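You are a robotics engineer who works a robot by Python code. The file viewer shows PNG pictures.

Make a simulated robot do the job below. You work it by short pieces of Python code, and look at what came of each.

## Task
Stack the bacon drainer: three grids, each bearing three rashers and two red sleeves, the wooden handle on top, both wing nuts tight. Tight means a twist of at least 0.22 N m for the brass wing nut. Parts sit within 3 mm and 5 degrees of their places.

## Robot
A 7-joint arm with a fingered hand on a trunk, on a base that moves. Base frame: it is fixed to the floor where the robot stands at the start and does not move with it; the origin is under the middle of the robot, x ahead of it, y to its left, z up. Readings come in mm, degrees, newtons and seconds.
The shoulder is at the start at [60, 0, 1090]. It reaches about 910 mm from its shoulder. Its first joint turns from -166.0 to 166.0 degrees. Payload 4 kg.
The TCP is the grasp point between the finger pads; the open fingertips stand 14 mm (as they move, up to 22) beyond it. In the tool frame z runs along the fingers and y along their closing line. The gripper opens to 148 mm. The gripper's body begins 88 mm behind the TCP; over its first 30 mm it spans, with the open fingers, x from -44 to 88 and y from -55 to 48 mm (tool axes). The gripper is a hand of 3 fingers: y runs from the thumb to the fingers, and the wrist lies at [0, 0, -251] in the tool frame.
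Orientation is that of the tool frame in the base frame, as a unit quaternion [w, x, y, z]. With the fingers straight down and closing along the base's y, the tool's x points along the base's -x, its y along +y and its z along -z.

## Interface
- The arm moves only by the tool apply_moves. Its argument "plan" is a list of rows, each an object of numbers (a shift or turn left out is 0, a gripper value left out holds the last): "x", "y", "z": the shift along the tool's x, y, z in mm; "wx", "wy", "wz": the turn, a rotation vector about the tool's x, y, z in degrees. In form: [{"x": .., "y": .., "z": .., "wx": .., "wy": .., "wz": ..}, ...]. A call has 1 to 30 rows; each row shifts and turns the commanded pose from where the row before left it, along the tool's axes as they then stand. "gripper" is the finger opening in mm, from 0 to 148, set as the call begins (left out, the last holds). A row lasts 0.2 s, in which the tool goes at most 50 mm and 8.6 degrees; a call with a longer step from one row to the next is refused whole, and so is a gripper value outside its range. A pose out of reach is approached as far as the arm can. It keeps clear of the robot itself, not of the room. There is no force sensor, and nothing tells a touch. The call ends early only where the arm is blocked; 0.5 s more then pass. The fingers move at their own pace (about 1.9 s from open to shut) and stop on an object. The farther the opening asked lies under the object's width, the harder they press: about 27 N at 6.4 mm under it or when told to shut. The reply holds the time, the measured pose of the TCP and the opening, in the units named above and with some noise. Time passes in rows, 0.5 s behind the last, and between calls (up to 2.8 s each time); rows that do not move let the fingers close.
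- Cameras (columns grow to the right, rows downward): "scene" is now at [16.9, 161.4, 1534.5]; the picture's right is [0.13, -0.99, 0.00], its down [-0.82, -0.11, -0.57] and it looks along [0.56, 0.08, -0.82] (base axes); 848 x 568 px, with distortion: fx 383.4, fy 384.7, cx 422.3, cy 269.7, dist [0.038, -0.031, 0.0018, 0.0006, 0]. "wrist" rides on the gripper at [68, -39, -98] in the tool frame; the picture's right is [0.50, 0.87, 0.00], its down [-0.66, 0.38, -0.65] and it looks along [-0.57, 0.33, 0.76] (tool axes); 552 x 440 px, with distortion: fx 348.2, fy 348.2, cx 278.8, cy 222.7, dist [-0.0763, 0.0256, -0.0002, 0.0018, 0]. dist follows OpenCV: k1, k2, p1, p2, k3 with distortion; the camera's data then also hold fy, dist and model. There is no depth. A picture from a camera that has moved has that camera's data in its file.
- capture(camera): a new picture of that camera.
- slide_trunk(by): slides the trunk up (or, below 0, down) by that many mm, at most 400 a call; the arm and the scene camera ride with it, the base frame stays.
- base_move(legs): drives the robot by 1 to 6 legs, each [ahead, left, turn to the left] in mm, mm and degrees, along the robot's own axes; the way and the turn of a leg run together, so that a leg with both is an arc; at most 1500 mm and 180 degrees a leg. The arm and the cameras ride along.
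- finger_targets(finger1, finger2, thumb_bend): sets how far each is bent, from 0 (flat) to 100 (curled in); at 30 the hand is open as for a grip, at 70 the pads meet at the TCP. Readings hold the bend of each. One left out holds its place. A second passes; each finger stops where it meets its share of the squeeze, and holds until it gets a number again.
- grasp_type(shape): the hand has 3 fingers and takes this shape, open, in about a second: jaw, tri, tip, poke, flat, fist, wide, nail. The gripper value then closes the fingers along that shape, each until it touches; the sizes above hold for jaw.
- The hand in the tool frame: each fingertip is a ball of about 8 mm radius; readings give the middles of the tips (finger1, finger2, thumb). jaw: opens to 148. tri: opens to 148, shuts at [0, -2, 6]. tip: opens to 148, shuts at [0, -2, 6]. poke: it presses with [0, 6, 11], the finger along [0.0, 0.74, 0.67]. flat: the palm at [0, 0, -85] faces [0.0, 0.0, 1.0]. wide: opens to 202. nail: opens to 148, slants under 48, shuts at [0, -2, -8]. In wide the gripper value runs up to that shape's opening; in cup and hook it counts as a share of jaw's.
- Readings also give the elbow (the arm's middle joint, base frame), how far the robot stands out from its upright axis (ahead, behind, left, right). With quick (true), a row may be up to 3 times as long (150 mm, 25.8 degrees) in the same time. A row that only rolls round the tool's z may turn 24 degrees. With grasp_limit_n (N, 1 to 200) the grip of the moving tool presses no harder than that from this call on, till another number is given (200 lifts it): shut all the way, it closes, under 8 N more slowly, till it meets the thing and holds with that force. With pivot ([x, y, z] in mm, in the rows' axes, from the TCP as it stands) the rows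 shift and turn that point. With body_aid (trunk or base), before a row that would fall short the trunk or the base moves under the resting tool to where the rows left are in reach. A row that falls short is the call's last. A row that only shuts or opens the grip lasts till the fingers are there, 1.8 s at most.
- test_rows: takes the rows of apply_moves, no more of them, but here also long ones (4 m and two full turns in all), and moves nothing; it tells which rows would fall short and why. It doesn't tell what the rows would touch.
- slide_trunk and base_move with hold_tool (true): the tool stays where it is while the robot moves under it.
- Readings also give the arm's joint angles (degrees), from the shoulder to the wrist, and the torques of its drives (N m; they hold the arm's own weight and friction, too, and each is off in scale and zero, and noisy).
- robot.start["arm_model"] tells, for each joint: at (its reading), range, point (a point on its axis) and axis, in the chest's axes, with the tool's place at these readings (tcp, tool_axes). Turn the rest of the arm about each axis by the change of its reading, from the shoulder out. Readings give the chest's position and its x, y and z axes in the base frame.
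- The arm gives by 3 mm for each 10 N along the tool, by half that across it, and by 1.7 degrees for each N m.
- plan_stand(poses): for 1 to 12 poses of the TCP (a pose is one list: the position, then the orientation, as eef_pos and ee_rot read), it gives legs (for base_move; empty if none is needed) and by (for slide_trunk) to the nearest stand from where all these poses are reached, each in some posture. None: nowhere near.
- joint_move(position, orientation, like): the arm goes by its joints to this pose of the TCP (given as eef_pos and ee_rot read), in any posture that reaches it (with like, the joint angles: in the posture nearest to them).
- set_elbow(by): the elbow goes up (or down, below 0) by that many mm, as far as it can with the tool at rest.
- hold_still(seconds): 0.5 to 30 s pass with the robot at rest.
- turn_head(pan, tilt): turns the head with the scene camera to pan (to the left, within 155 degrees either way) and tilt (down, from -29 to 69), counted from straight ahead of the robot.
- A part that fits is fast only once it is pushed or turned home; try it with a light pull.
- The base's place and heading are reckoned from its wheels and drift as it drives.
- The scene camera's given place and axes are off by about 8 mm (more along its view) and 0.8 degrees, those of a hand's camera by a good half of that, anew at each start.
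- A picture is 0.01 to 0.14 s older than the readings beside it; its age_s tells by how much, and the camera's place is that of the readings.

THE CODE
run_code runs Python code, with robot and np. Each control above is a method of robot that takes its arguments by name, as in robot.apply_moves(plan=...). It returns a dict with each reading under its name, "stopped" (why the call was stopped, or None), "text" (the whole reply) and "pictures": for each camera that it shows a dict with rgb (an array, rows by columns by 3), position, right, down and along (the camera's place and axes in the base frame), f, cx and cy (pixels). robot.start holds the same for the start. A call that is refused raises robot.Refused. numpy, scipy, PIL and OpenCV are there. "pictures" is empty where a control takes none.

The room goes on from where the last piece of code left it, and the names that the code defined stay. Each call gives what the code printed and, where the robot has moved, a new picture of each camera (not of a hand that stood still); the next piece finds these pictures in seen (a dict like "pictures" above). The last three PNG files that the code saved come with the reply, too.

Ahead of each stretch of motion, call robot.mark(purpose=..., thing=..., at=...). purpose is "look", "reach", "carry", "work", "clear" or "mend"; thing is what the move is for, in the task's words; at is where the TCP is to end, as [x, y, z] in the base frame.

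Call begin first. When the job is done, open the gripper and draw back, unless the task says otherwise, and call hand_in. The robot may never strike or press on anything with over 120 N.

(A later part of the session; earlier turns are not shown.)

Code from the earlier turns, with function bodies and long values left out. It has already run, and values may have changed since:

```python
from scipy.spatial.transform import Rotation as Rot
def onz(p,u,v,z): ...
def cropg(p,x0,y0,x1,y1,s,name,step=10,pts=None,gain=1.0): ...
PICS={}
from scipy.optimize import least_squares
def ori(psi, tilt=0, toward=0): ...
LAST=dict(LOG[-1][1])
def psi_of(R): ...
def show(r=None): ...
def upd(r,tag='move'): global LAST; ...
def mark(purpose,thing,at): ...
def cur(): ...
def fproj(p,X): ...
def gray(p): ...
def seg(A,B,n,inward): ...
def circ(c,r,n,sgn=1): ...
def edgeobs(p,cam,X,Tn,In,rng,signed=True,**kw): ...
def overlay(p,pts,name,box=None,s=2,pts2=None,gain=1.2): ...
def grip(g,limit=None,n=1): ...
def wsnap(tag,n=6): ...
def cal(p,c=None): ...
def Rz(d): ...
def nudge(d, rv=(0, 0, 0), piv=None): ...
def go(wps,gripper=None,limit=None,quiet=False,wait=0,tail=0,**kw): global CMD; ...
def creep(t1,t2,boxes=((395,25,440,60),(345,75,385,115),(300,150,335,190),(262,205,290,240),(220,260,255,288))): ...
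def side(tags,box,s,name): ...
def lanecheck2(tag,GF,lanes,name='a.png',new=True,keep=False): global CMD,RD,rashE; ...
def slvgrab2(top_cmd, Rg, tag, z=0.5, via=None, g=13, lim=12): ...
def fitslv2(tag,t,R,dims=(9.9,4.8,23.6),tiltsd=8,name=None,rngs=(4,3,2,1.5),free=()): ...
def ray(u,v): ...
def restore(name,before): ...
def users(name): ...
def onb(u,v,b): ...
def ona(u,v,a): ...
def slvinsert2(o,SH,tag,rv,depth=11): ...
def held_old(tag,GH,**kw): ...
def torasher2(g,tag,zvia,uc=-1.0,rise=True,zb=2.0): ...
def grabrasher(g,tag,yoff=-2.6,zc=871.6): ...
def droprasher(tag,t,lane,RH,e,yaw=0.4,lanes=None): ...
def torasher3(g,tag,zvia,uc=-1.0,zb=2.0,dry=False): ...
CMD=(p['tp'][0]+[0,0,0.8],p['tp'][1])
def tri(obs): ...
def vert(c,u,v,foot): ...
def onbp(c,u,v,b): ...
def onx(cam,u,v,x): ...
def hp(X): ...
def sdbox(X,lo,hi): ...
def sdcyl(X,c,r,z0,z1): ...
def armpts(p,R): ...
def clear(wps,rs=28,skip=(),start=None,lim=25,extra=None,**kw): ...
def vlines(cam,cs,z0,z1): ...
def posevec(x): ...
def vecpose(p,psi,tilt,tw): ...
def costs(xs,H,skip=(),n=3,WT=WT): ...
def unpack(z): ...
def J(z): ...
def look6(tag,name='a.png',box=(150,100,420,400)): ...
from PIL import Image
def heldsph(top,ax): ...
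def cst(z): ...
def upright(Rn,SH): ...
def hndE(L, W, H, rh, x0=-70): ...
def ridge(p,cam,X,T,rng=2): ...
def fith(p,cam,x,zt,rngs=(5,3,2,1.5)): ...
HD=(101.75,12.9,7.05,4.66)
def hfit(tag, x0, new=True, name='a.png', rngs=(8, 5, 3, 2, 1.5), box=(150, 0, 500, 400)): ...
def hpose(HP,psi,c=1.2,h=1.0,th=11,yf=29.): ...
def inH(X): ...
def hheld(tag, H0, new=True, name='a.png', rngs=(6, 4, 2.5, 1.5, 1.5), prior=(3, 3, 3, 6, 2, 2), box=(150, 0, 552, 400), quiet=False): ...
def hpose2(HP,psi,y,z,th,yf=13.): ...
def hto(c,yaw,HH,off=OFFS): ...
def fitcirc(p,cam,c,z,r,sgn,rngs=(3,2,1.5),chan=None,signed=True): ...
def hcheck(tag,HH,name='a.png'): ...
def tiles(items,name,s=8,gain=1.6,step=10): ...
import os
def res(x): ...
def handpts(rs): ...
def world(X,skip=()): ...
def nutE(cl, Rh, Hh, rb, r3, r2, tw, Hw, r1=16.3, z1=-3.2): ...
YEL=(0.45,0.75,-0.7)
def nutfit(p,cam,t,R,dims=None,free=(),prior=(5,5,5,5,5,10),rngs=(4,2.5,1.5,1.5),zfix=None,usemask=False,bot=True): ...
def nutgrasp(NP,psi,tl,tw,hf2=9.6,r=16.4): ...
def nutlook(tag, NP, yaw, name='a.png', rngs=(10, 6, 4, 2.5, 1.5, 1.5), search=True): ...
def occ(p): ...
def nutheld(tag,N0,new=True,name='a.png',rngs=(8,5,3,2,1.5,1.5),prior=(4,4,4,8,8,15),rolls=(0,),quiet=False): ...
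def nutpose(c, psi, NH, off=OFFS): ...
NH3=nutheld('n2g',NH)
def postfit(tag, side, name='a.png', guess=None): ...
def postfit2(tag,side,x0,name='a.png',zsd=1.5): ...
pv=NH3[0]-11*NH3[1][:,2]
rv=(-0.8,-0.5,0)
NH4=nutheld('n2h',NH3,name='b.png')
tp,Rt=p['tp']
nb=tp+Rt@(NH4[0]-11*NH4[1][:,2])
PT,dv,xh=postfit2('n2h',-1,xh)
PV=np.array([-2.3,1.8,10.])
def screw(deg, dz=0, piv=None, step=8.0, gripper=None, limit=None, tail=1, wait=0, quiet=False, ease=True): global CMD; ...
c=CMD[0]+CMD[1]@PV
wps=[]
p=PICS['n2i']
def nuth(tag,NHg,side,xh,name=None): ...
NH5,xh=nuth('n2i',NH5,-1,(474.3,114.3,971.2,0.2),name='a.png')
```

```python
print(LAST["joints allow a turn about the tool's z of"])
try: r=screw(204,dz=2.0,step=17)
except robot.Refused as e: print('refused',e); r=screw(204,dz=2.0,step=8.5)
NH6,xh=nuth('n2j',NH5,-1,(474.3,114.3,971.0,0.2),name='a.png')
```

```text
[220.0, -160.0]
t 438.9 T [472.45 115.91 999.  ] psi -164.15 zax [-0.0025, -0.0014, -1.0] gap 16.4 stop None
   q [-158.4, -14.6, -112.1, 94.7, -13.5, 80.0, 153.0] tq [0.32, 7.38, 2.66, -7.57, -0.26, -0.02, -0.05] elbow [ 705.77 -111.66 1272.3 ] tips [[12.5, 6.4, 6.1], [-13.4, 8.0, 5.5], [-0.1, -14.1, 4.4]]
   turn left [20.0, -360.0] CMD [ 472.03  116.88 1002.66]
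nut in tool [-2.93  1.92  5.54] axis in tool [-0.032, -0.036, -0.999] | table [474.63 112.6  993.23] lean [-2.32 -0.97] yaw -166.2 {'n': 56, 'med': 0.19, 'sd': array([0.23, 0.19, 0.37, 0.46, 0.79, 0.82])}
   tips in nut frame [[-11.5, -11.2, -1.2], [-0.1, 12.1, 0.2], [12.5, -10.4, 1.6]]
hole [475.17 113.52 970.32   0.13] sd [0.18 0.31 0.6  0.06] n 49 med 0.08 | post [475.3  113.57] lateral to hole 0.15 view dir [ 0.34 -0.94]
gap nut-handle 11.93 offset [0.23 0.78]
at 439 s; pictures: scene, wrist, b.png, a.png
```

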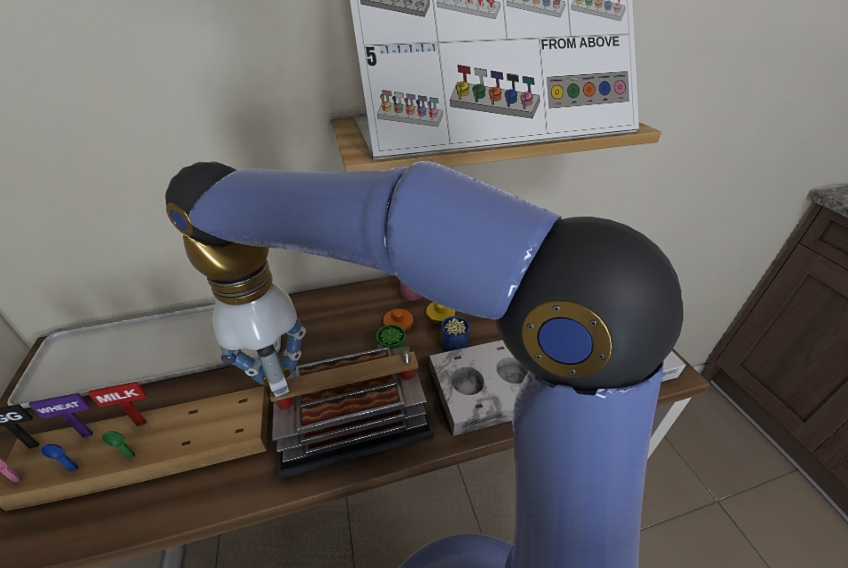

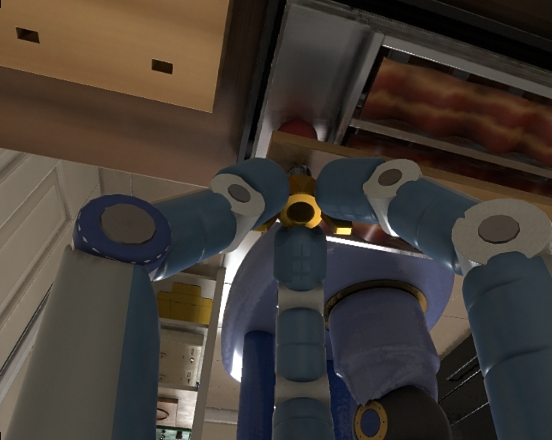

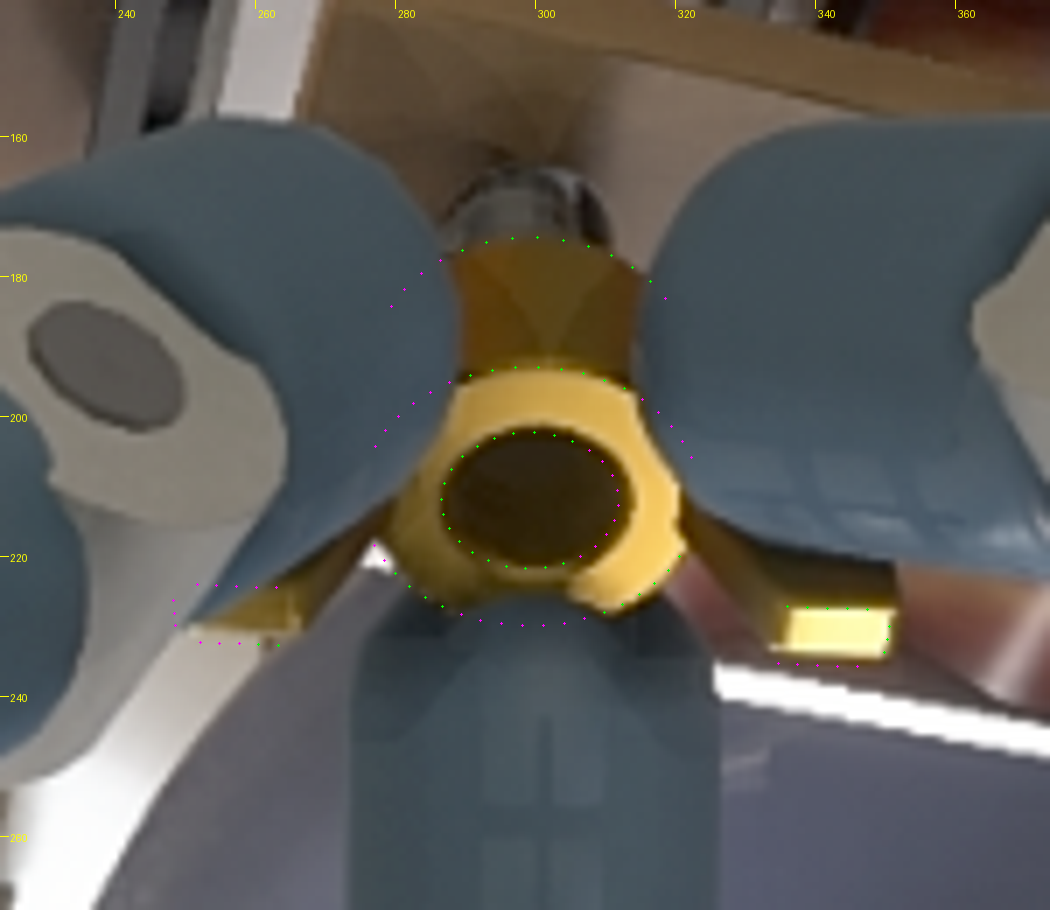

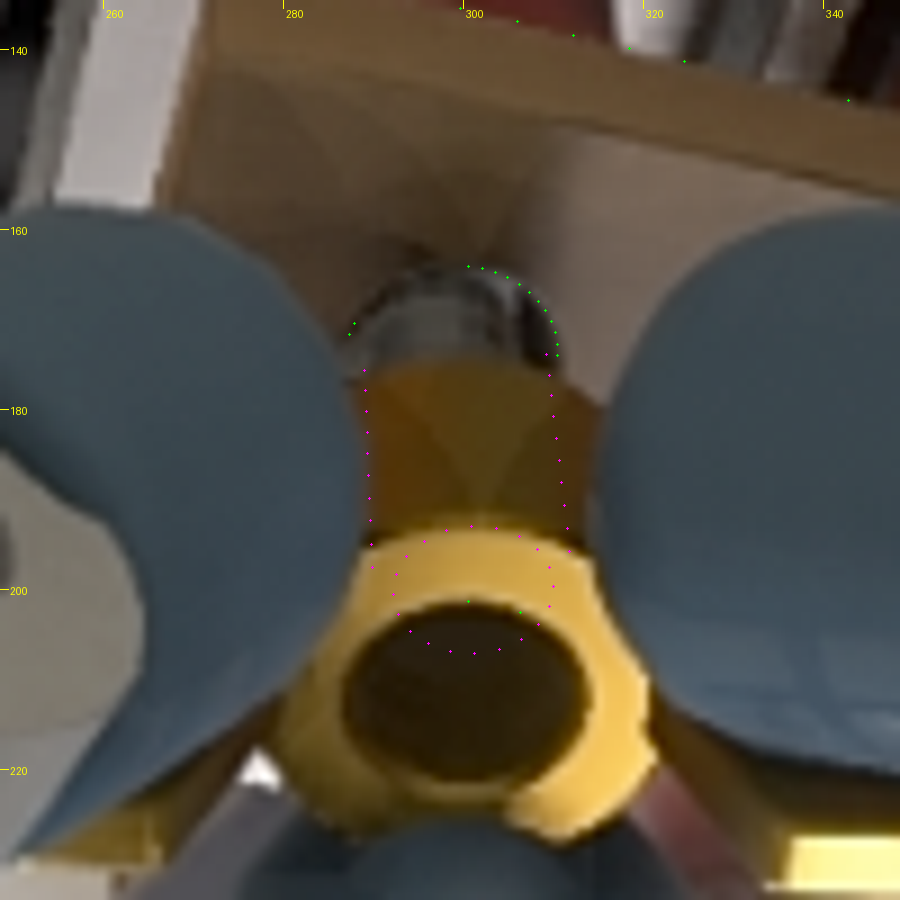

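```python
r=grip(46,7,n=1)
p=wsnap('n2k'); tp,Rt=p['tp']; cam=cal(p); occ(p)
t,R,_,info,uv,ok=nutfit(p,cam,tp+Rt@NH6[0],Rz(-165),prior=(8,8,8,3,3,15),rngs=(10,6,4,2.5,1.5,1.5)); print(t,np.degrees(R[:2,2]),np.degrees(np.arctan2(R[1,0],R[0,0])),info)
overlay(p,uv[ok],'a.png',(225,120,375,260),7,pts2=uv[~ok],gain=1.4)
PT,dv,xh=postfit2('n2k',-1,xh,name=None); print('gap',t[2]-11-xh[2])
```

```text
t 440.2 T [472.47 116.   998.7 ] psi -164.15 zax [-0.0005, -0.0019, -1.0] gap 45.0 stop None
   q [-158.4, -14.6, -112.2, 94.7, -13.5, 80.0, 153.1] tq [0.47, 7.82, 3.07, -7.1, 0.01, -0.06, -0.03] elbow [ 706.95 -108.57 1272.1 ] tips [[26.1, 15.5, 6.7], [-26.5, 15.6, 4.8], [-0.2, -31.2, 6.4]]
   camTCP [473.6  115.96 998.46] err [ 1.57 -0.92 -4.2 ] rot err [-0.23  0.13  0.16]
[474.9  111.3  985.81] [ 0.75 -3.17] -163.25869751684897 {'n': 87, 'med': 0.36, 'sd': array([0.11, 0.23, 0.33, 0.47, 0.53, 0.66])}
hole [475.16 113.97 971.5    0.27] sd [0.22 0.28 0.54 0.12] n 50 med 0.13 | post [475.42 114.06] lateral to hole 0.28 view dir [ 0.34 -0.94]
gap 3.302023241150664
at 440 s; pictures: scene, wrist, a.png
```

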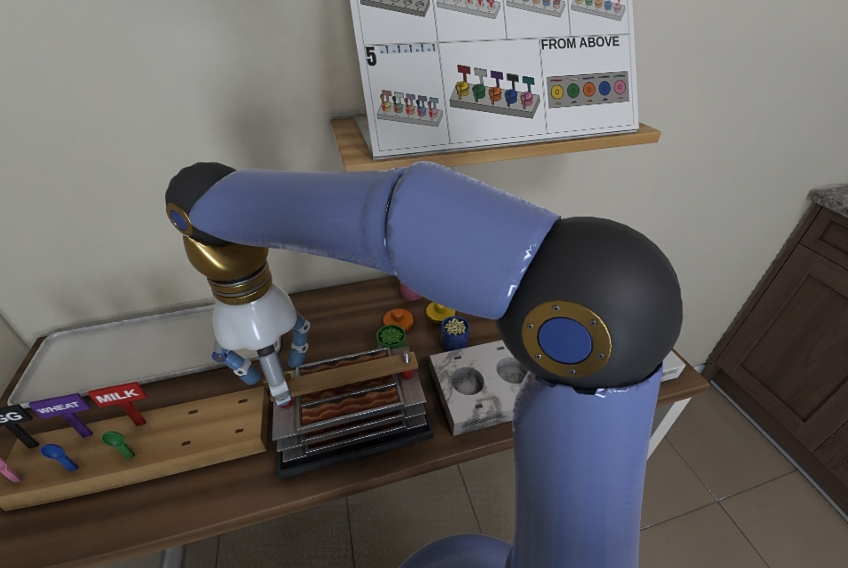

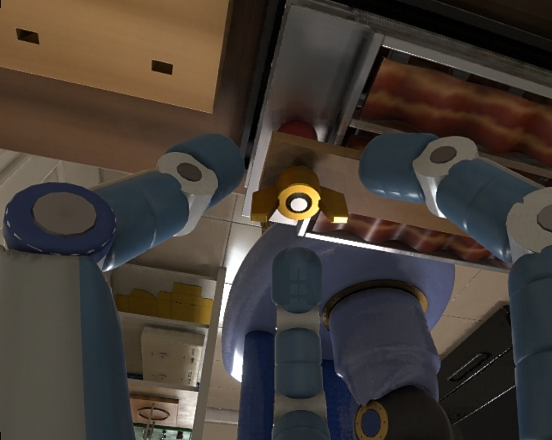

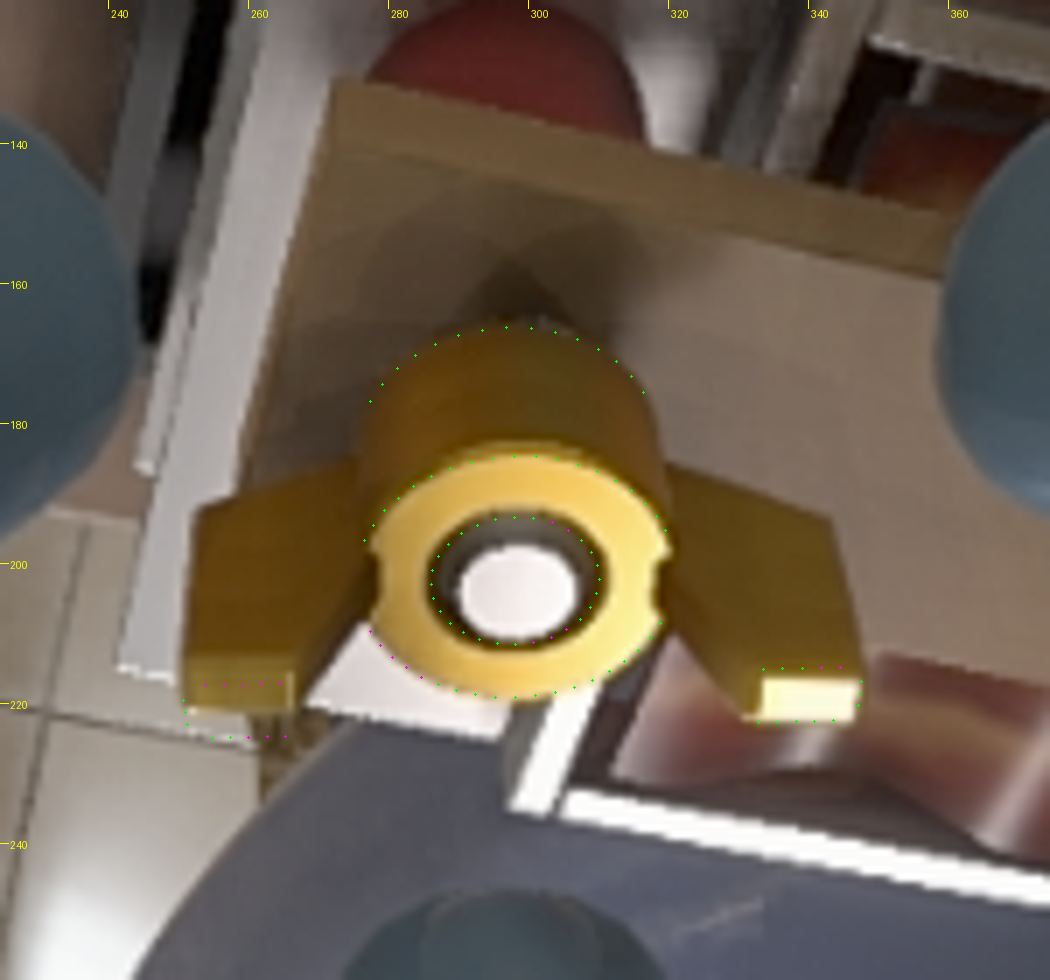

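```python
def rollto(deg,pT,step=22,gripper=None,limit=None,tail=1,wait=0,quiet=False,late=False):
    # roll about the tool's z by deg while the TCP goes straight to pT
    global CMD
    n=int(np.ceil(abs(deg)/step-1e-9)); w=np.r_[0.5,np.ones(n-1),0.5] if n>2 else np.ones(n); w=w/w.sum(); p0,Rm=CMD; D=np.array(pT,float)-p0; rows=[]; Rk=Rm
    for k in w:
        d=Rk.T@(D*k); rows.append(dict(x=round(float(d[0]),3),y=round(float(d[1]),3),z=round(float(d[2]),3),wz=round(float(deg*k),3))); Rk=Rk@Rot.from_euler('z',deg*k,degrees=True).as_matrix()
    a={'plan':[{'x':0}]*wait+rows+[{'x':0}]*tail}
    if gripper is not None: a['gripper']=float(gripper)
    if limit: a['grasp_limit_n']=limit
    r=upd(robot.apply_moves(**a)); CMD=(np.array(pT,float),Rk)
    if r['stopped']: print('STOPPED',r['text']); CMD=cur()
    if not quiet: show(); print('   turn left',r["joints allow a turn about the tool's z of"])
    return r
def onpost(tag,side,xh,gap,yaw,name='a.png'):
    # nut on its post, fingers open: handle first, then the nut's height and yaw with its axis held upright
    p=wsnap(tag); cam=cal(p); occ(p); tp,Rt=p['tp']; best=None
    for dy in(0,-12,12):
      for dz in(0,-2):
        t,R,_,info,uv,ok=nutfit(p,cam,np.array([xh[0],xh[1],xh[2]+11+gap+dz]),Rz(yaw+dy),prior=(2,2,3,.3,.3,15),rngs=(7,4,2.5,1.5,1.5)); s=info['n']/(0.3+info['med'])
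        if best is None or s>best[0]: best=(s,t,R,info,uv,ok)
    _,t,R,info,uv,ok=best; yw=np.degrees(np.arctan2(R[1,0],R[0,0])); L,W,H,rh=HD; sb=1 if cam['position'][1]>t[1] else -1
    Eo=np.vstack([seg((-side*90,-sb*W,0),(side*12,-sb*W,0),50,(0,sb,0)),seg((-side*90,sb*W,-H),(side*12,sb*W,-H),50,(0,-sb,0)),seg((side*13.75,-W+1,0),(side*13.75,W-1,0),12,(-side,0,0))]); x=np.array([t[0],t[1],xh[2],0.2]); x0=x.copy()
    for rng in(5,3,1.5,1.5):
        Rr=Rz(x[3]); X=Eo[:,:3]@Rr.T+x[:3]; q,n,ok2=edgeobs(p,cam,X,Eo[:,3:6]@Rr.T,Eo[:,6:]@Rr.T,rng,False,minc=2,usemask=False); ui=np.clip(q.round().astype(int),0,[551,439]); ok2&=~p['occ'][ui[:,1],ui[:,0]]
        if cam['position'][0]*side>(t[0]+side*14)*side: ok2[-12:]=False
        so=least_squares(lambda y:np.r_[(((fproj(cam,Eo[:,:3]@Rz(y[3]).T+y[:3])-q)*n).sum(1))[ok2]/.4,(y[:3]-x0[:3])/[.7,.7,2],(y[3]-.2)/.2],x,loss='cauchy'); x=so.x
    print('nut',t,'yaw %.1f'%yw,info,'\n   handle',x,'n',ok2.sum(),'| gap %.2f'%(t[2]-11-x[2]),'| nut in tool',Rt.T@(t-tp),'cam-CMD',tp-CMD[0])
    c=uv.mean(0).astype(int)
    if name: overlay(p,uv[ok],name,(c[0]-75,max(0,c[1]-75),c[0]+75,c[1]+55),7,pts2=fproj(cam,Eo[:,:3]@Rz(x[3]).T+x[:3])[ok2],gain=1.3)
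    return t,yw,x
r=rollto(-302,(472.9,115.1,996.3))
NT,nyaw,xh=onpost('n2l',-1,(474.5,113.3,971.2),4.6,16)
```

```text
t 443.8 T [473.34 113.57 993.1 ] psi -105.84 zax [0.0028, 0.0028, -1.0] gap 44.2 stop None
   q [-153.8, -47.3, -75.9, 96.3, -46.0, 96.1, -118.7] tq [0.28, 11.48, 8.11, -5.14, -0.04, -0.04, 0.01] elbow [ 778.9    17.06 1187.3 ] tips [[26.1, 15.5, 6.7], [-25.8, 14.7, 6.6], [-0.2, -31.2, 6.4]]
   turn left [320.0, -60.0]
nut [473.52 112.56 988.03] yaw 13.3 {'n': 85, 'med': 0.3, 'sd': array([0.2 , 0.27, 0.43, 0.35, 0.44, 0.31])} 
   handle [473.94 113.3  971.24   0.1 ] n 80 | gap 5.79 | nut in tool [-0.84  1.32  3.53] cam-CMD [ 1.05 -1.05 -4.74]
at 444 s; pictures: scene, wrist, a.png
```

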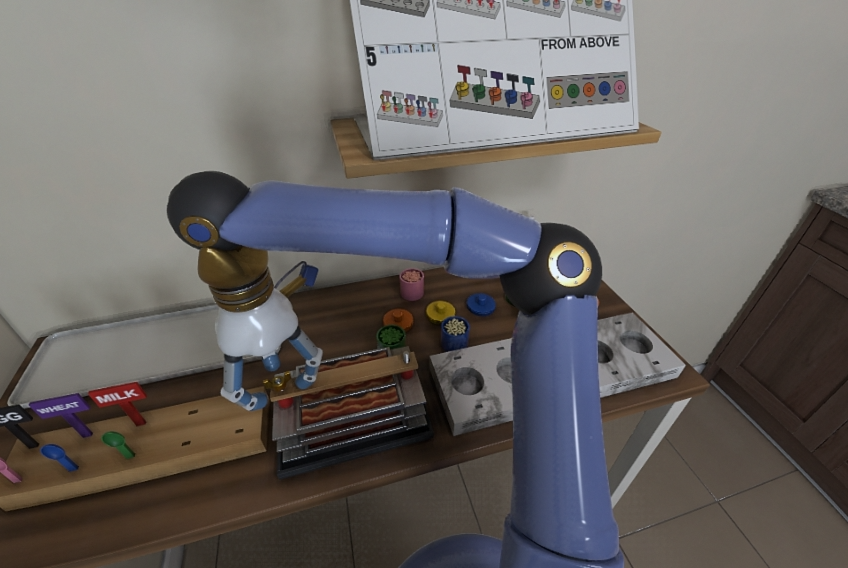

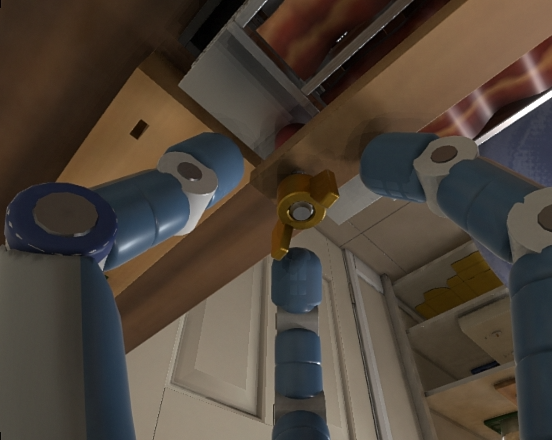

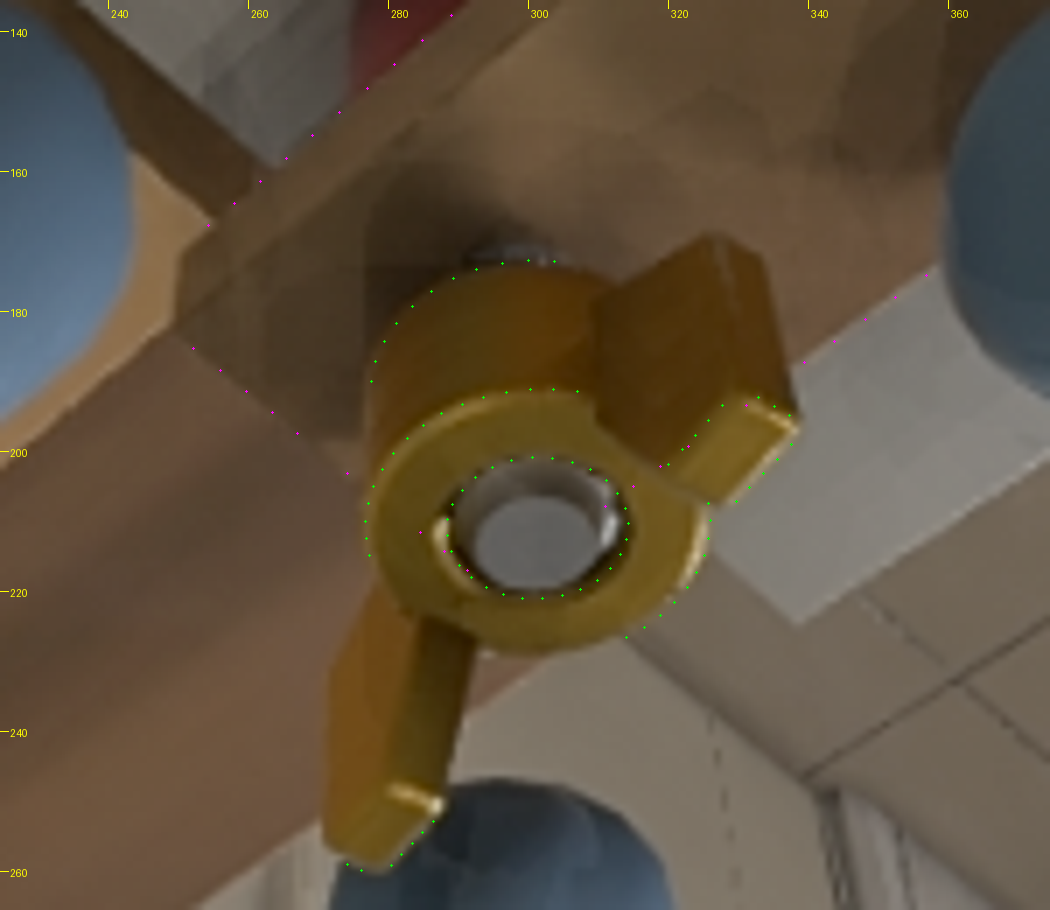

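```python
r=screw(306,dz=1.5,piv=(0,0,0),step=20,gripper=14,limit=8,wait=3)
p=wsnap('n2m'); cropg(p,225,130,375,260,7,'a.png',step=20,gain=1.3)
```

```text
t 449.1 T [474.55 112.71 991.2 ] psi -160.02 zax [-0.0019, 0.0006, -1.0] gap 16.1 stop None
   q [-157.7, -14.1, -112.0, 96.5, -13.1, 78.3, 157.1] tq [0.28, 7.63, 3.84, -7.09, 0.33, -0.24, -0.04] elbow [ 704.73 -114.59 1272.6 ] tips [[11.7, 7.6, 4.7], [-12.3, 6.9, 4.8], [-0.5, -13.8, 4.4]]
   turn left [10.0, -360.0] CMD [472.9 115.1 994.8]
at 449 s; pictures: scene, wrist, a.png
```

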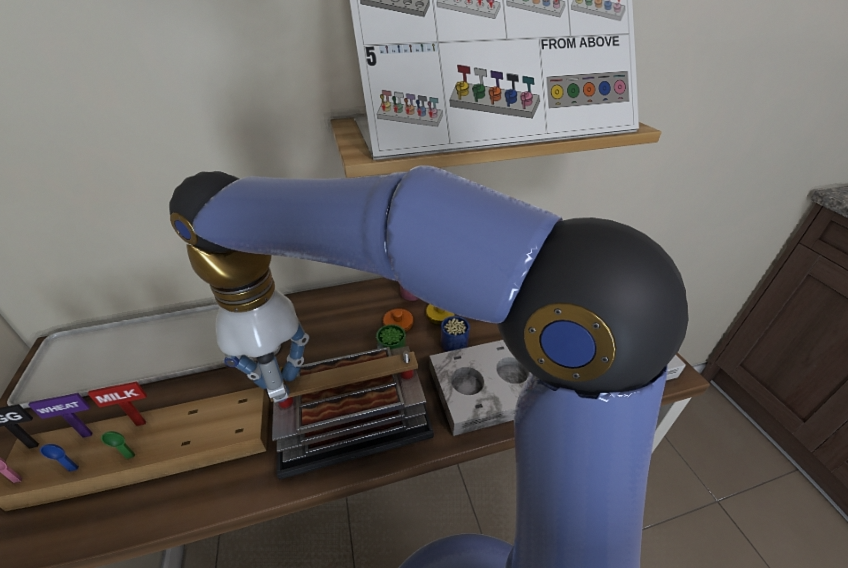

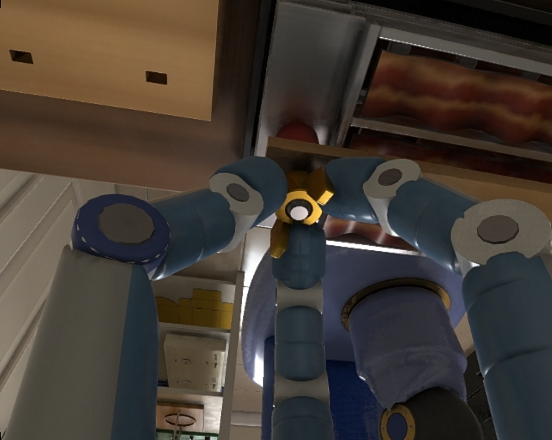

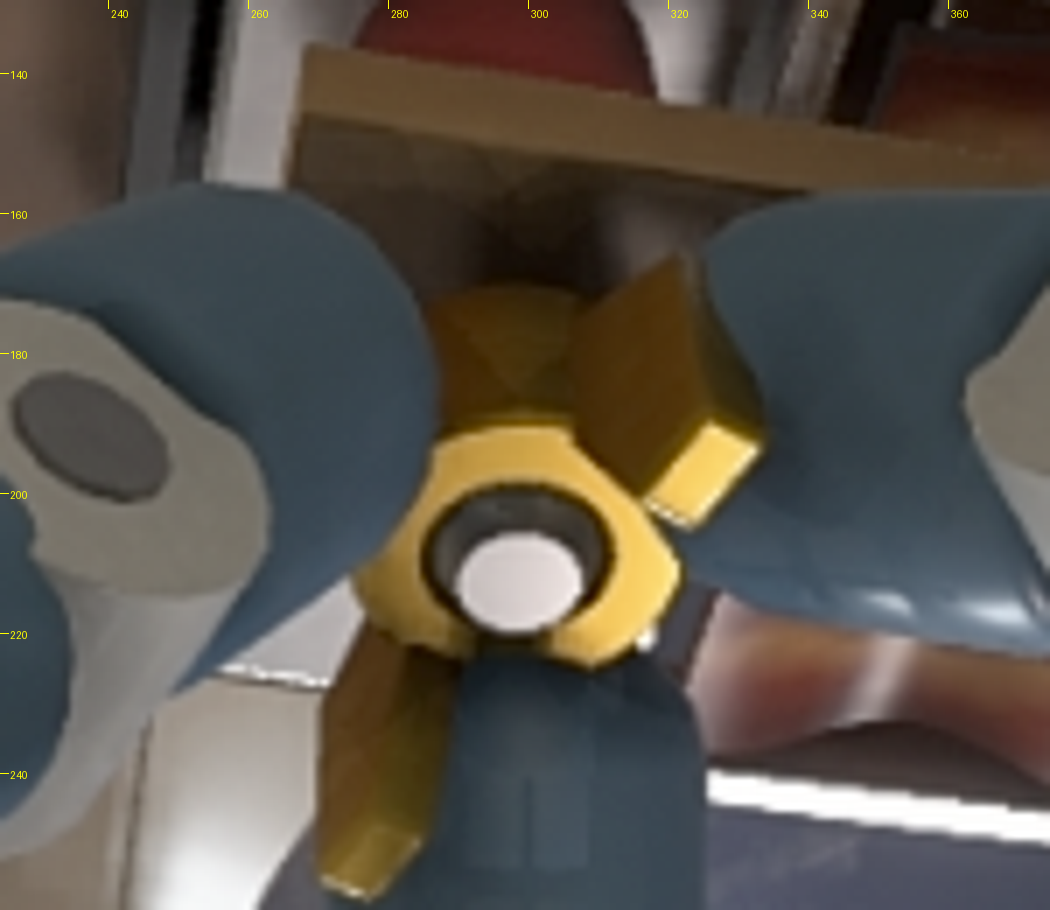

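```python
def discs(tag,hub0,dz0,name=None):
    # bore rim and post-top disc in the tool frame -> height of the post's top over the hub's top
    p=PICS[tag]; cam=cal(p); gray(p); tp,Rt=p['tp']; c=np.array(hub0,float); x=np.array([c[0],c[1],dz0,4.4,3.1,0,0])
    d=c[:2]-cam['position'][:2]; d/=np.linalg.norm(d)
    def mdl(x):
        A=circ((x[0],x[1],c[2]),x[3],40,1); A=A[(A[:,:2]-x[:2])@d<0.25*x[3]] if False else A[sel]
        return A,circ((x[0]+x[5],x[1]+x[6],c[2]+x[2]),x[4],32,-1)
    e=circ((0,0,0),1,40); sel=e[:,:2]@d<0.3
    for rng in(3,2,1.5,1.5):
        A,B=mdl(x); q,n,ok=edgeobs(p,cam,A[:,:3],A[:,3:6],A[:,6:],rng,True,minc=3,usemask=False,chan=YEL); q2,n2,ok2=edgeobs(p,cam,B[:,:3],B[:,3:6],B[:,6:],rng,False,minc=3,usemask=False,chan=(0,0,1))
        so=least_squares(lambda x:np.r_[(((fproj(cam,mdl(x)[0][:,:3])-q)*n).sum(1))[ok]/.3,(((fproj(cam,mdl(x)[1][:,:3])-q2)*n2).sum(1))[ok2]/.3,(x[3]-4.42)/.05,(x[4]-3.05)/.1,(x[5]*d[0]+x[6]*d[1])/.01,(x[5]*d[1]-x[6]*d[0])/.3],x,loss='cauchy'); x=so.x
    A,B=mdl(x); print(tag,'post over hub %.2f'%x[2],x.round(2),ok.sum(),ok2.sum())
    if name: uv=fproj(cam,np.vstack([A,B])[:,:3]); m=uv.mean(0).astype(int); overlay(p,uv,name,(m[0]-25,m[1]-22,m[0]+25,m[1]+28),12)
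    return x
for tag,uv,z,dz in[('n2k',(298.3,202),987.3,1.3),('n2l',(300.8,210.8),987.5,1.3),('n2m',(298.4,209),986.3,2.2)]:
    discs(tag,onz(cal(PICS[tag]),*uv,z),dz,name=tag+'.png')
a=[Image.open(k+'.png') for k in('n2k','n2l','n2m')]; im=Image.new('RGB',(1800,600)); [im.paste(i,(600*j,0)) for j,i in enumerate(a)]; [os.remove(k+'.png') for k in('n2k','n2l','n2m')]; im.save('a.png')
def handlefit(tag,side,x0,sd=(2,2,2)):
    p=PICS[tag]; cam=cal(p); gray(p); occ(p); L,W,H,rh=HD; x=np.array(x0,float); sb=1 if cam['position'][1]>x[1] else -1
    Eo=np.vstack([seg((-side*90,-sb*W,0),(side*12,-sb*W,0),60,(0,sb,0)),seg((-side*90,sb*W,-H),(side*12,sb*W,-H),60,(0,-sb,0)),seg((side*13.75,-W+1,0 if cam['position'][0]*side<(x[0]+side*14)*side else -H),(side*13.75,W-1,0 if cam['position'][0]*side<(x[0]+side*14)*side else -H),20,(-side,0,0))])
    for rng in(4,2.5,1.5,1.5):
        Rr=Rz(x[3]); q,n,ok=edgeobs(p,cam,Eo[:,:3]@Rr.T+x[:3],Eo[:,3:6]@Rr.T,Eo[:,6:]@Rr.T,rng,False,minc=2,usemask=False); ui=np.clip(q.round().astype(int),0,[551,439]); ok&=~p['occ'][ui[:,1],ui[:,0]]
        so=least_squares(lambda y:np.r_[(((fproj(cam,Eo[:,:3]@Rz(y[3]).T+y[:3])-q)*n).sum(1))[ok]/.4,(y[:3]-np.array(x0[:3]))/sd,(y[3]-.2)/.3],x,loss='cauchy'); x=so.x
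    return x,np.sqrt(np.diag(np.linalg.inv(so.jac.T@so.jac))),ok.sum()
for tag,uv,x0 in[('n2k',(298.3,204.2),(475.2,113.9,971.2,.2)),('n2l',(301.5,213),(474,113.2,971.2,.2)),('n2m',(298.7,212.8),(475.2,113.5,971.2,.2))]:
    x,sd,n=handlefit(tag,-1,x0); o,d=ray(cal(PICS[tag]),*uv); s=((x[:2]-o[:2])@d[:2])/(d[:2]@d[:2]); X=o+s*d; print(tag,x,sd.round(2),n,'post top over handle %.2f'%(X[2]-x[2]),'lateral',(X[:2]-x[:2]).round(2),'dir',(d[:2]/np.linalg.norm(d[:2])).round(2))
```

```text
n2k post over hub 0.95 [474.59 112.44   0.95   4.72   2.98   0.01   0.  ] 24 32
n2l post over hub 1.64 [473.54 112.48   1.64   4.48   2.9   -0.14   0.11] 22 31
n2m post over hub 1.90 [475.05 111.16   1.9    4.75   2.96   0.01   0.  ] 24 32
n2k [474.9  113.91 971.4    0.26] [0.06 0.22 0.42 0.1 ] 80 post top over handle 18.45 lateral [-0.77 -0.27] dir [ 0.33 -0.94]
n2l [474.   113.32 971.28   0.1 ] [0.15 0.09 0.24 0.06] 99 post top over handle 18.83 lateral [ 0.09 -0.07] dir [-0.61 -0.79]
n2m [475.85 110.22 966.48   0.25] [0.07 0.28 0.53 0.05] 69 post top over handle 20.33 lateral [-0.5  -0.14] dir [ 0.26 -0.96]
at 449 s; pictures: a.png
```

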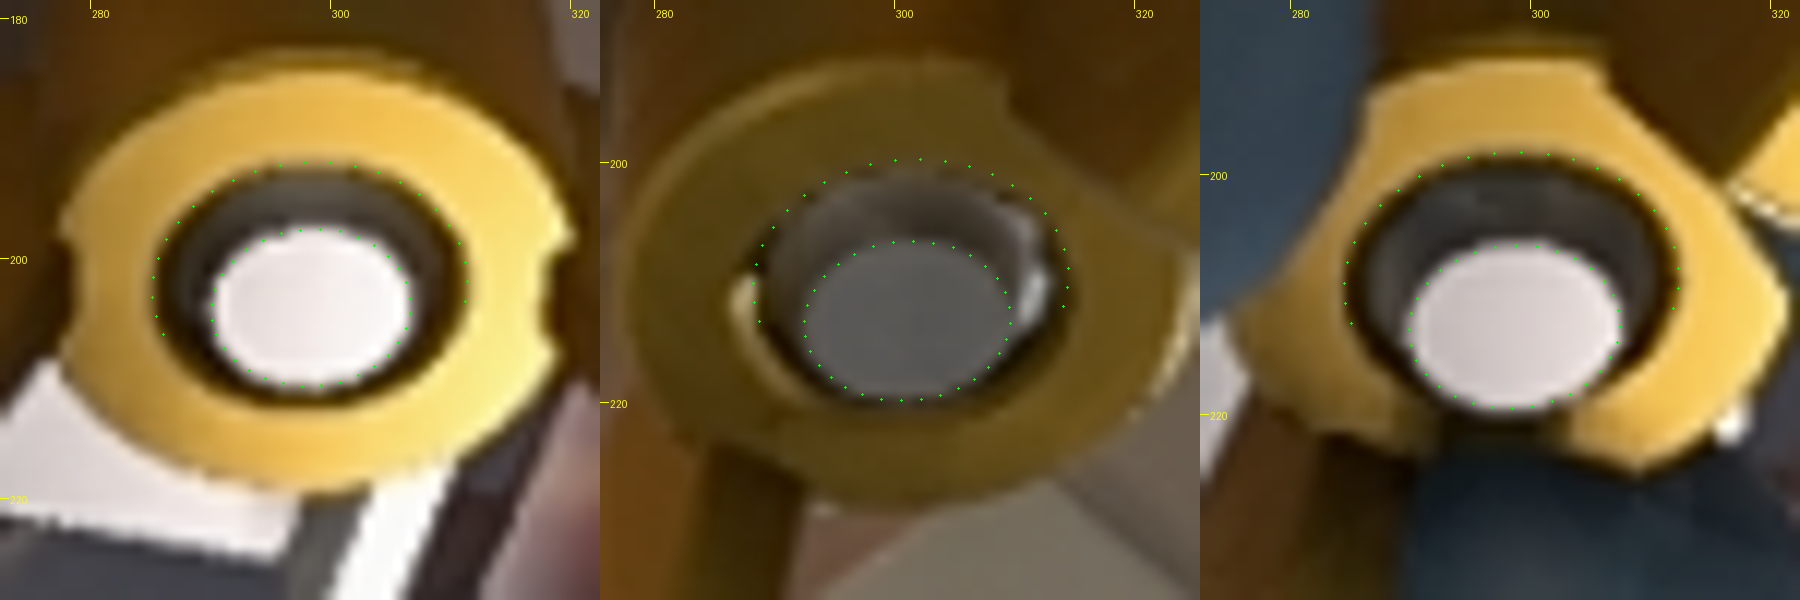

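```python
def send(path,gripper=None,limit=None,wait=0,tail=1):
    global CMD
    rows=[{'x':0}]*wait; pp,Rp=CMD
    for p_,R_ in path:
        d=Rp.T@(p_-pp); rv=np.degrees(Rot.from_matrix(Rp.T@R_).as_rotvec()); row=dict(zip(('x','y','z','wx','wy','wz'),[round(float(v),3) for v in(*d,*rv)]))
        rows.append({k:v for k,v in row.items() if v or k=='x'}); pp,Rp=p_,R_
    rows+=[{'x':0}]*tail
    for i in range(0,len(rows),30):
        a={'plan':rows[i:i+30]}
        if gripper is not None and i==0: a['gripper']=float(gripper)
        if limit and i==0: a['grasp_limit_n']=limit
        r=upd(robot.apply_moves(**a))
        if r['stopped']: print('STOPPED',r['text']); CMD=cur(); return r
    CMD=(np.array(pp),Rp); show(); print('   turn left',r["joints allow a turn about the tool's z of"]); return r
def spinpath(post,az0,sweep,dpsi,z0,z1,rho=19.3,rt=31.,n=None):
    n=n or int(np.ceil(sweep/36))+1; w=np.r_[0.5,np.ones(n-2),0.5]; s=np.cumsum(w)/w.sum(); path=[]
    for k in s:
        az=np.radians(az0+sweep*k); R_=CMD[1]@Rot.from_euler('z',dpsi*k,degrees=True).as_matrix(); B=np.array([post[0]+rho*np.sin(az),post[1]+rho*np.cos(az),z0+(z1-z0)*k])
        path.append((B-R_@[0,-rt,0],R_))
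    return path
POSTC=np.array([472.9,115.1]); az0=np.degrees(np.arctan2(*(CMD[1]@[0,-1,0])[:2])); print(az0)
z0=CMD[0][2]+4.5; B0=np.array([*(POSTC+19.3*np.array([np.sin(np.radians(az0)),np.cos(np.radians(az0))])),z0]); p0=B0-CMD[1]@[0,-31,0]
path=[(CMD[0]+(p0-CMD[0])*k,CMD[1]) for k in(0.2,0.65,1)]+spinpath(POSTC,az0,850,-190,z0,z0-2)
print(len(path)); mark('work','wing nut',path[-1][0])
r=send(path,gripper=46,limit=20)
p=wsnap('n2n'); cropg(p,100,80,400,300,4,'a.png',step=20,gain=1.3)
```

```text
-69.99999999999997
28
t 455.6 T [461.74 127.26 993.1 ] psi 9.78 zax [-0.0043, -0.0011, -1.0] gap 46.8 stop None
   q [-156.5, -43.9, -82.0, 92.1, -43.4, 93.9, -7.2] tq [-0.32, 11.95, 7.89, -4.89, 0.64, 0.17, 0.08] elbow [ 762.01   11.77 1195.5 ] tips [[27.5, 15.7, 6.0], [-25.7, 14.6, 6.3], [0.3, -31.8, 6.5]]
   turn left [200.0, -170.0]
at 456 s; pictures: scene, wrist, a.png
```

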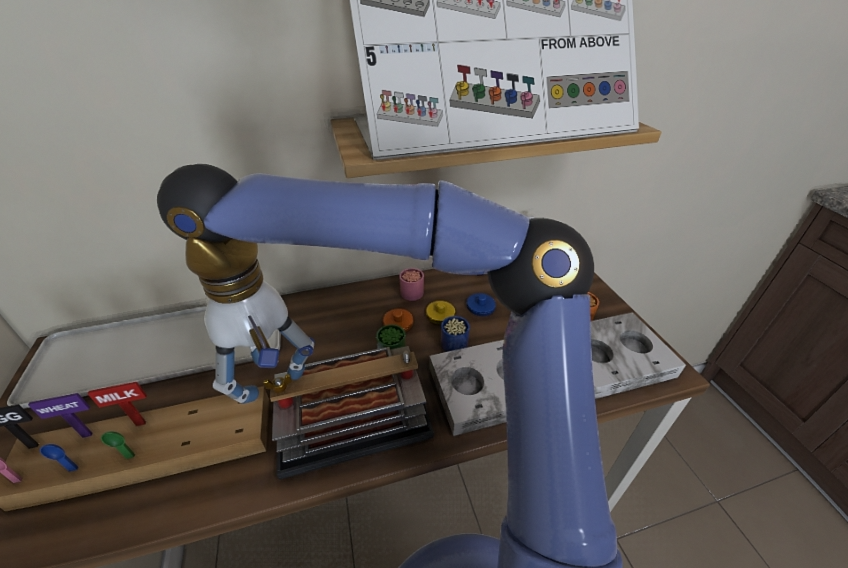

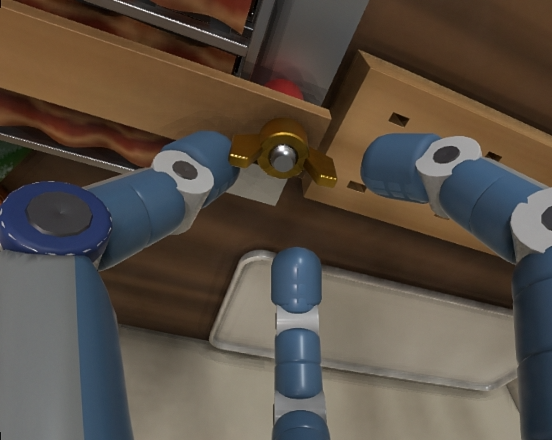

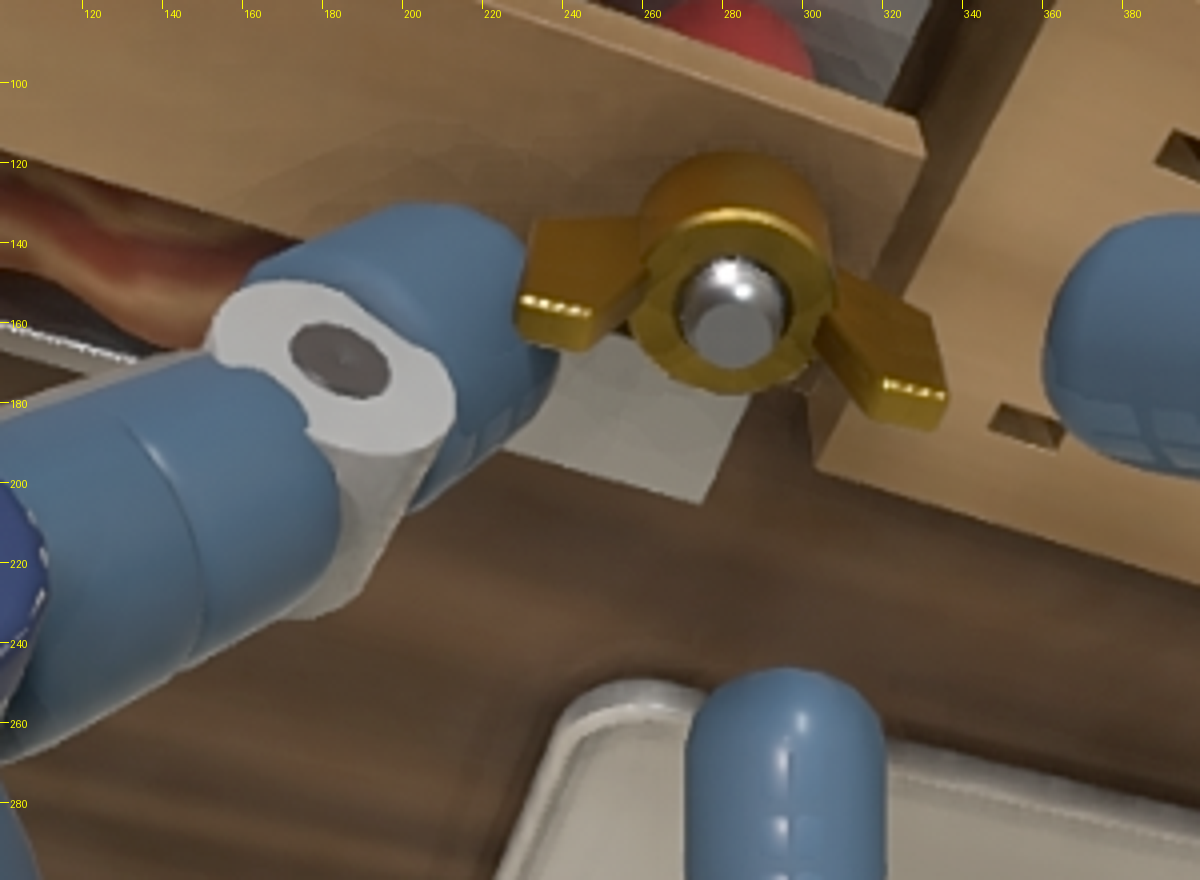

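```python
cam=cal(PICS['n2n']); h_=onz(cam,282.7,155,984.5)
x,sd,n=handlefit('n2n',-1,(h_[0],h_[1],971.0,.2)); print('handle',x,sd.round(2),n)
p=PICS['n2n']; w1=onz(cam,238,161.3,993.6); w2=onz(cam,326,181.3,993.6); yw=np.degrees(np.arctan2(*(w1-w2)[1::-1])); print(h_,(w1+w2)/2,yw)
t,R,_,info,uv,ok=nutfit(p,cam,h_,Rz(yw),prior=(3,3,3,.3,.3,15),rngs=(5,3,2,1.5,1.5)); print('nut',t,np.degrees(np.arctan2(R[1,0],R[0,0])),info,'gap',t[2]-11-x[2])
overlay(p,uv[ok],'b.png',(215,100,350,200),8,pts2=uv[~ok],gain=1.3)
xd=discs('n2n',t,4.6,name='a.png')
o,d=ray(cam,282.3,163.3); s=((x[:2]-o[:2])@d[:2])/(d[:2]@d[:2]); X=o+s*d; print('post top over handle %.2f'%(X[2]-x[2]),'lateral',(X[:2]-x[:2]).round(2),'dir',(d[:2]/np.linalg.norm(d[:2])).round(2),'slope',d[2]/np.linalg.norm(d[:2]))
```

```text
handle [472.34 114.17 971.63   0.25] [0.07 0.06 0.14 0.03] 110
[471.88 113.32 984.5 ] [471.79 113.69 993.6 ] 5.186137669004927
nut [471.89 113.26 985.16] 5.054565099084369 {'n': 64, 'med': 0.16, 'sd': array([0.09, 0.2 , 0.42, 0.28, 0.28, 0.24])} gap 2.5322099006217513
n2n post over hub 4.23 [471.81 113.5    4.23   4.78   2.98   0.     0.  ] 24 28
post top over handle 16.90 lateral [-0.5 -0.2] dir [-0.37  0.93] slope -1.6447579197015028
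at 456 s; pictures: b.png, a.png
```

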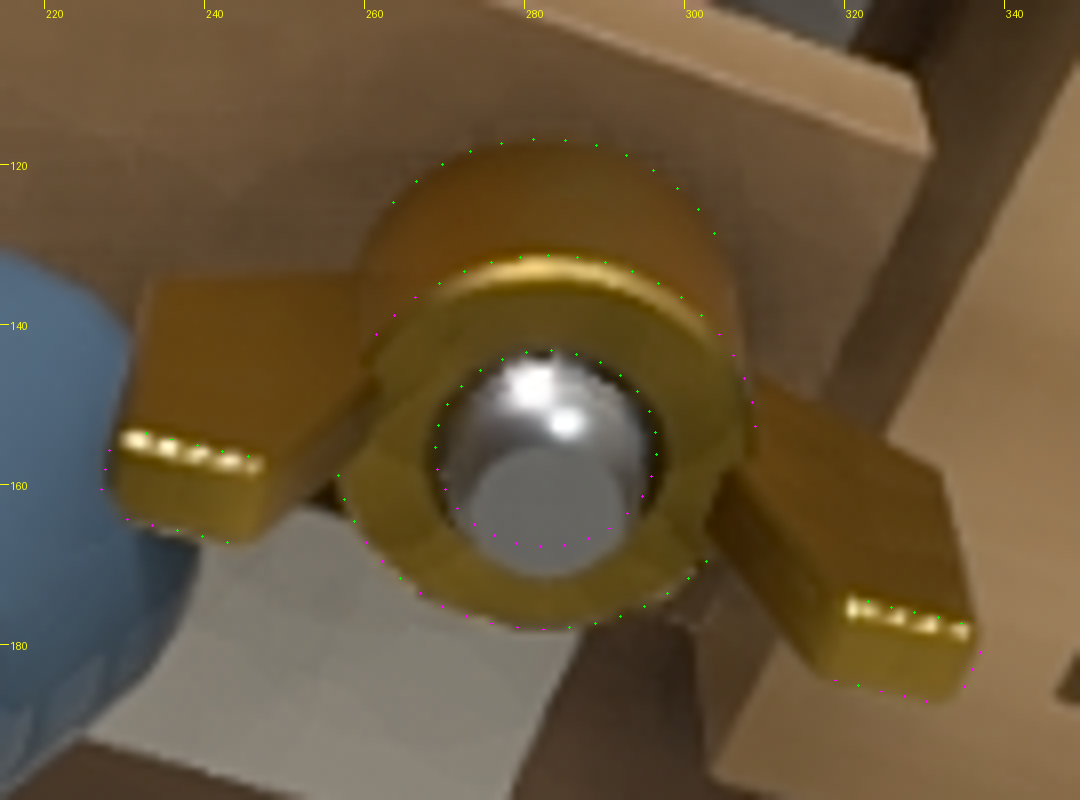

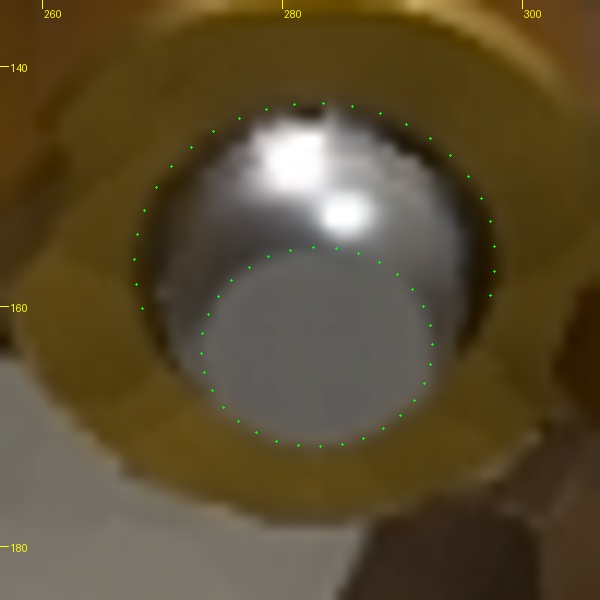

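```python
p=PICS['n2n']; print('post in command frame',t[:2]-(p['tp'][0]-CMD[0])[:2],'cam-CMD',p['tp'][0]-CMD[0])
az1=(az0+850)%360; z1=CMD[0][2]
path=spinpath(POSTC,az1,450,0,z1,z1-1.2); mark('work','wing nut',path[-1][0])
r=send(path)
p=wsnap('n2o'); cropg(p,100,80,400,300,4,'a.png',step=20,gain=1.3)
```

```text
post in command frame [470.26 116.2 ] cam-CMD [ 1.63 -2.95 -3.29]
t 459.4 T [455.13 101.8  993.2 ] psi 9.78 zax [0.0024, 0.0015, -1.0] gap 47.8 stop None
   q [-154.2, -32.0, -88.4, 95.6, -32.2, 86.2, -12.5] tq [-0.04, 9.19, 7.57, -6.94, 0.14, -0.77, -0.05] elbow [ 745.01  -39.33 1233.6 ] tips [[27.5, 15.7, 6.0], [-25.7, 14.6, 6.3], [0.8, -34.8, 6.7]]
   turn left [200.0, -180.0]
at 459 s; pictures: scene, wrist, a.png
```

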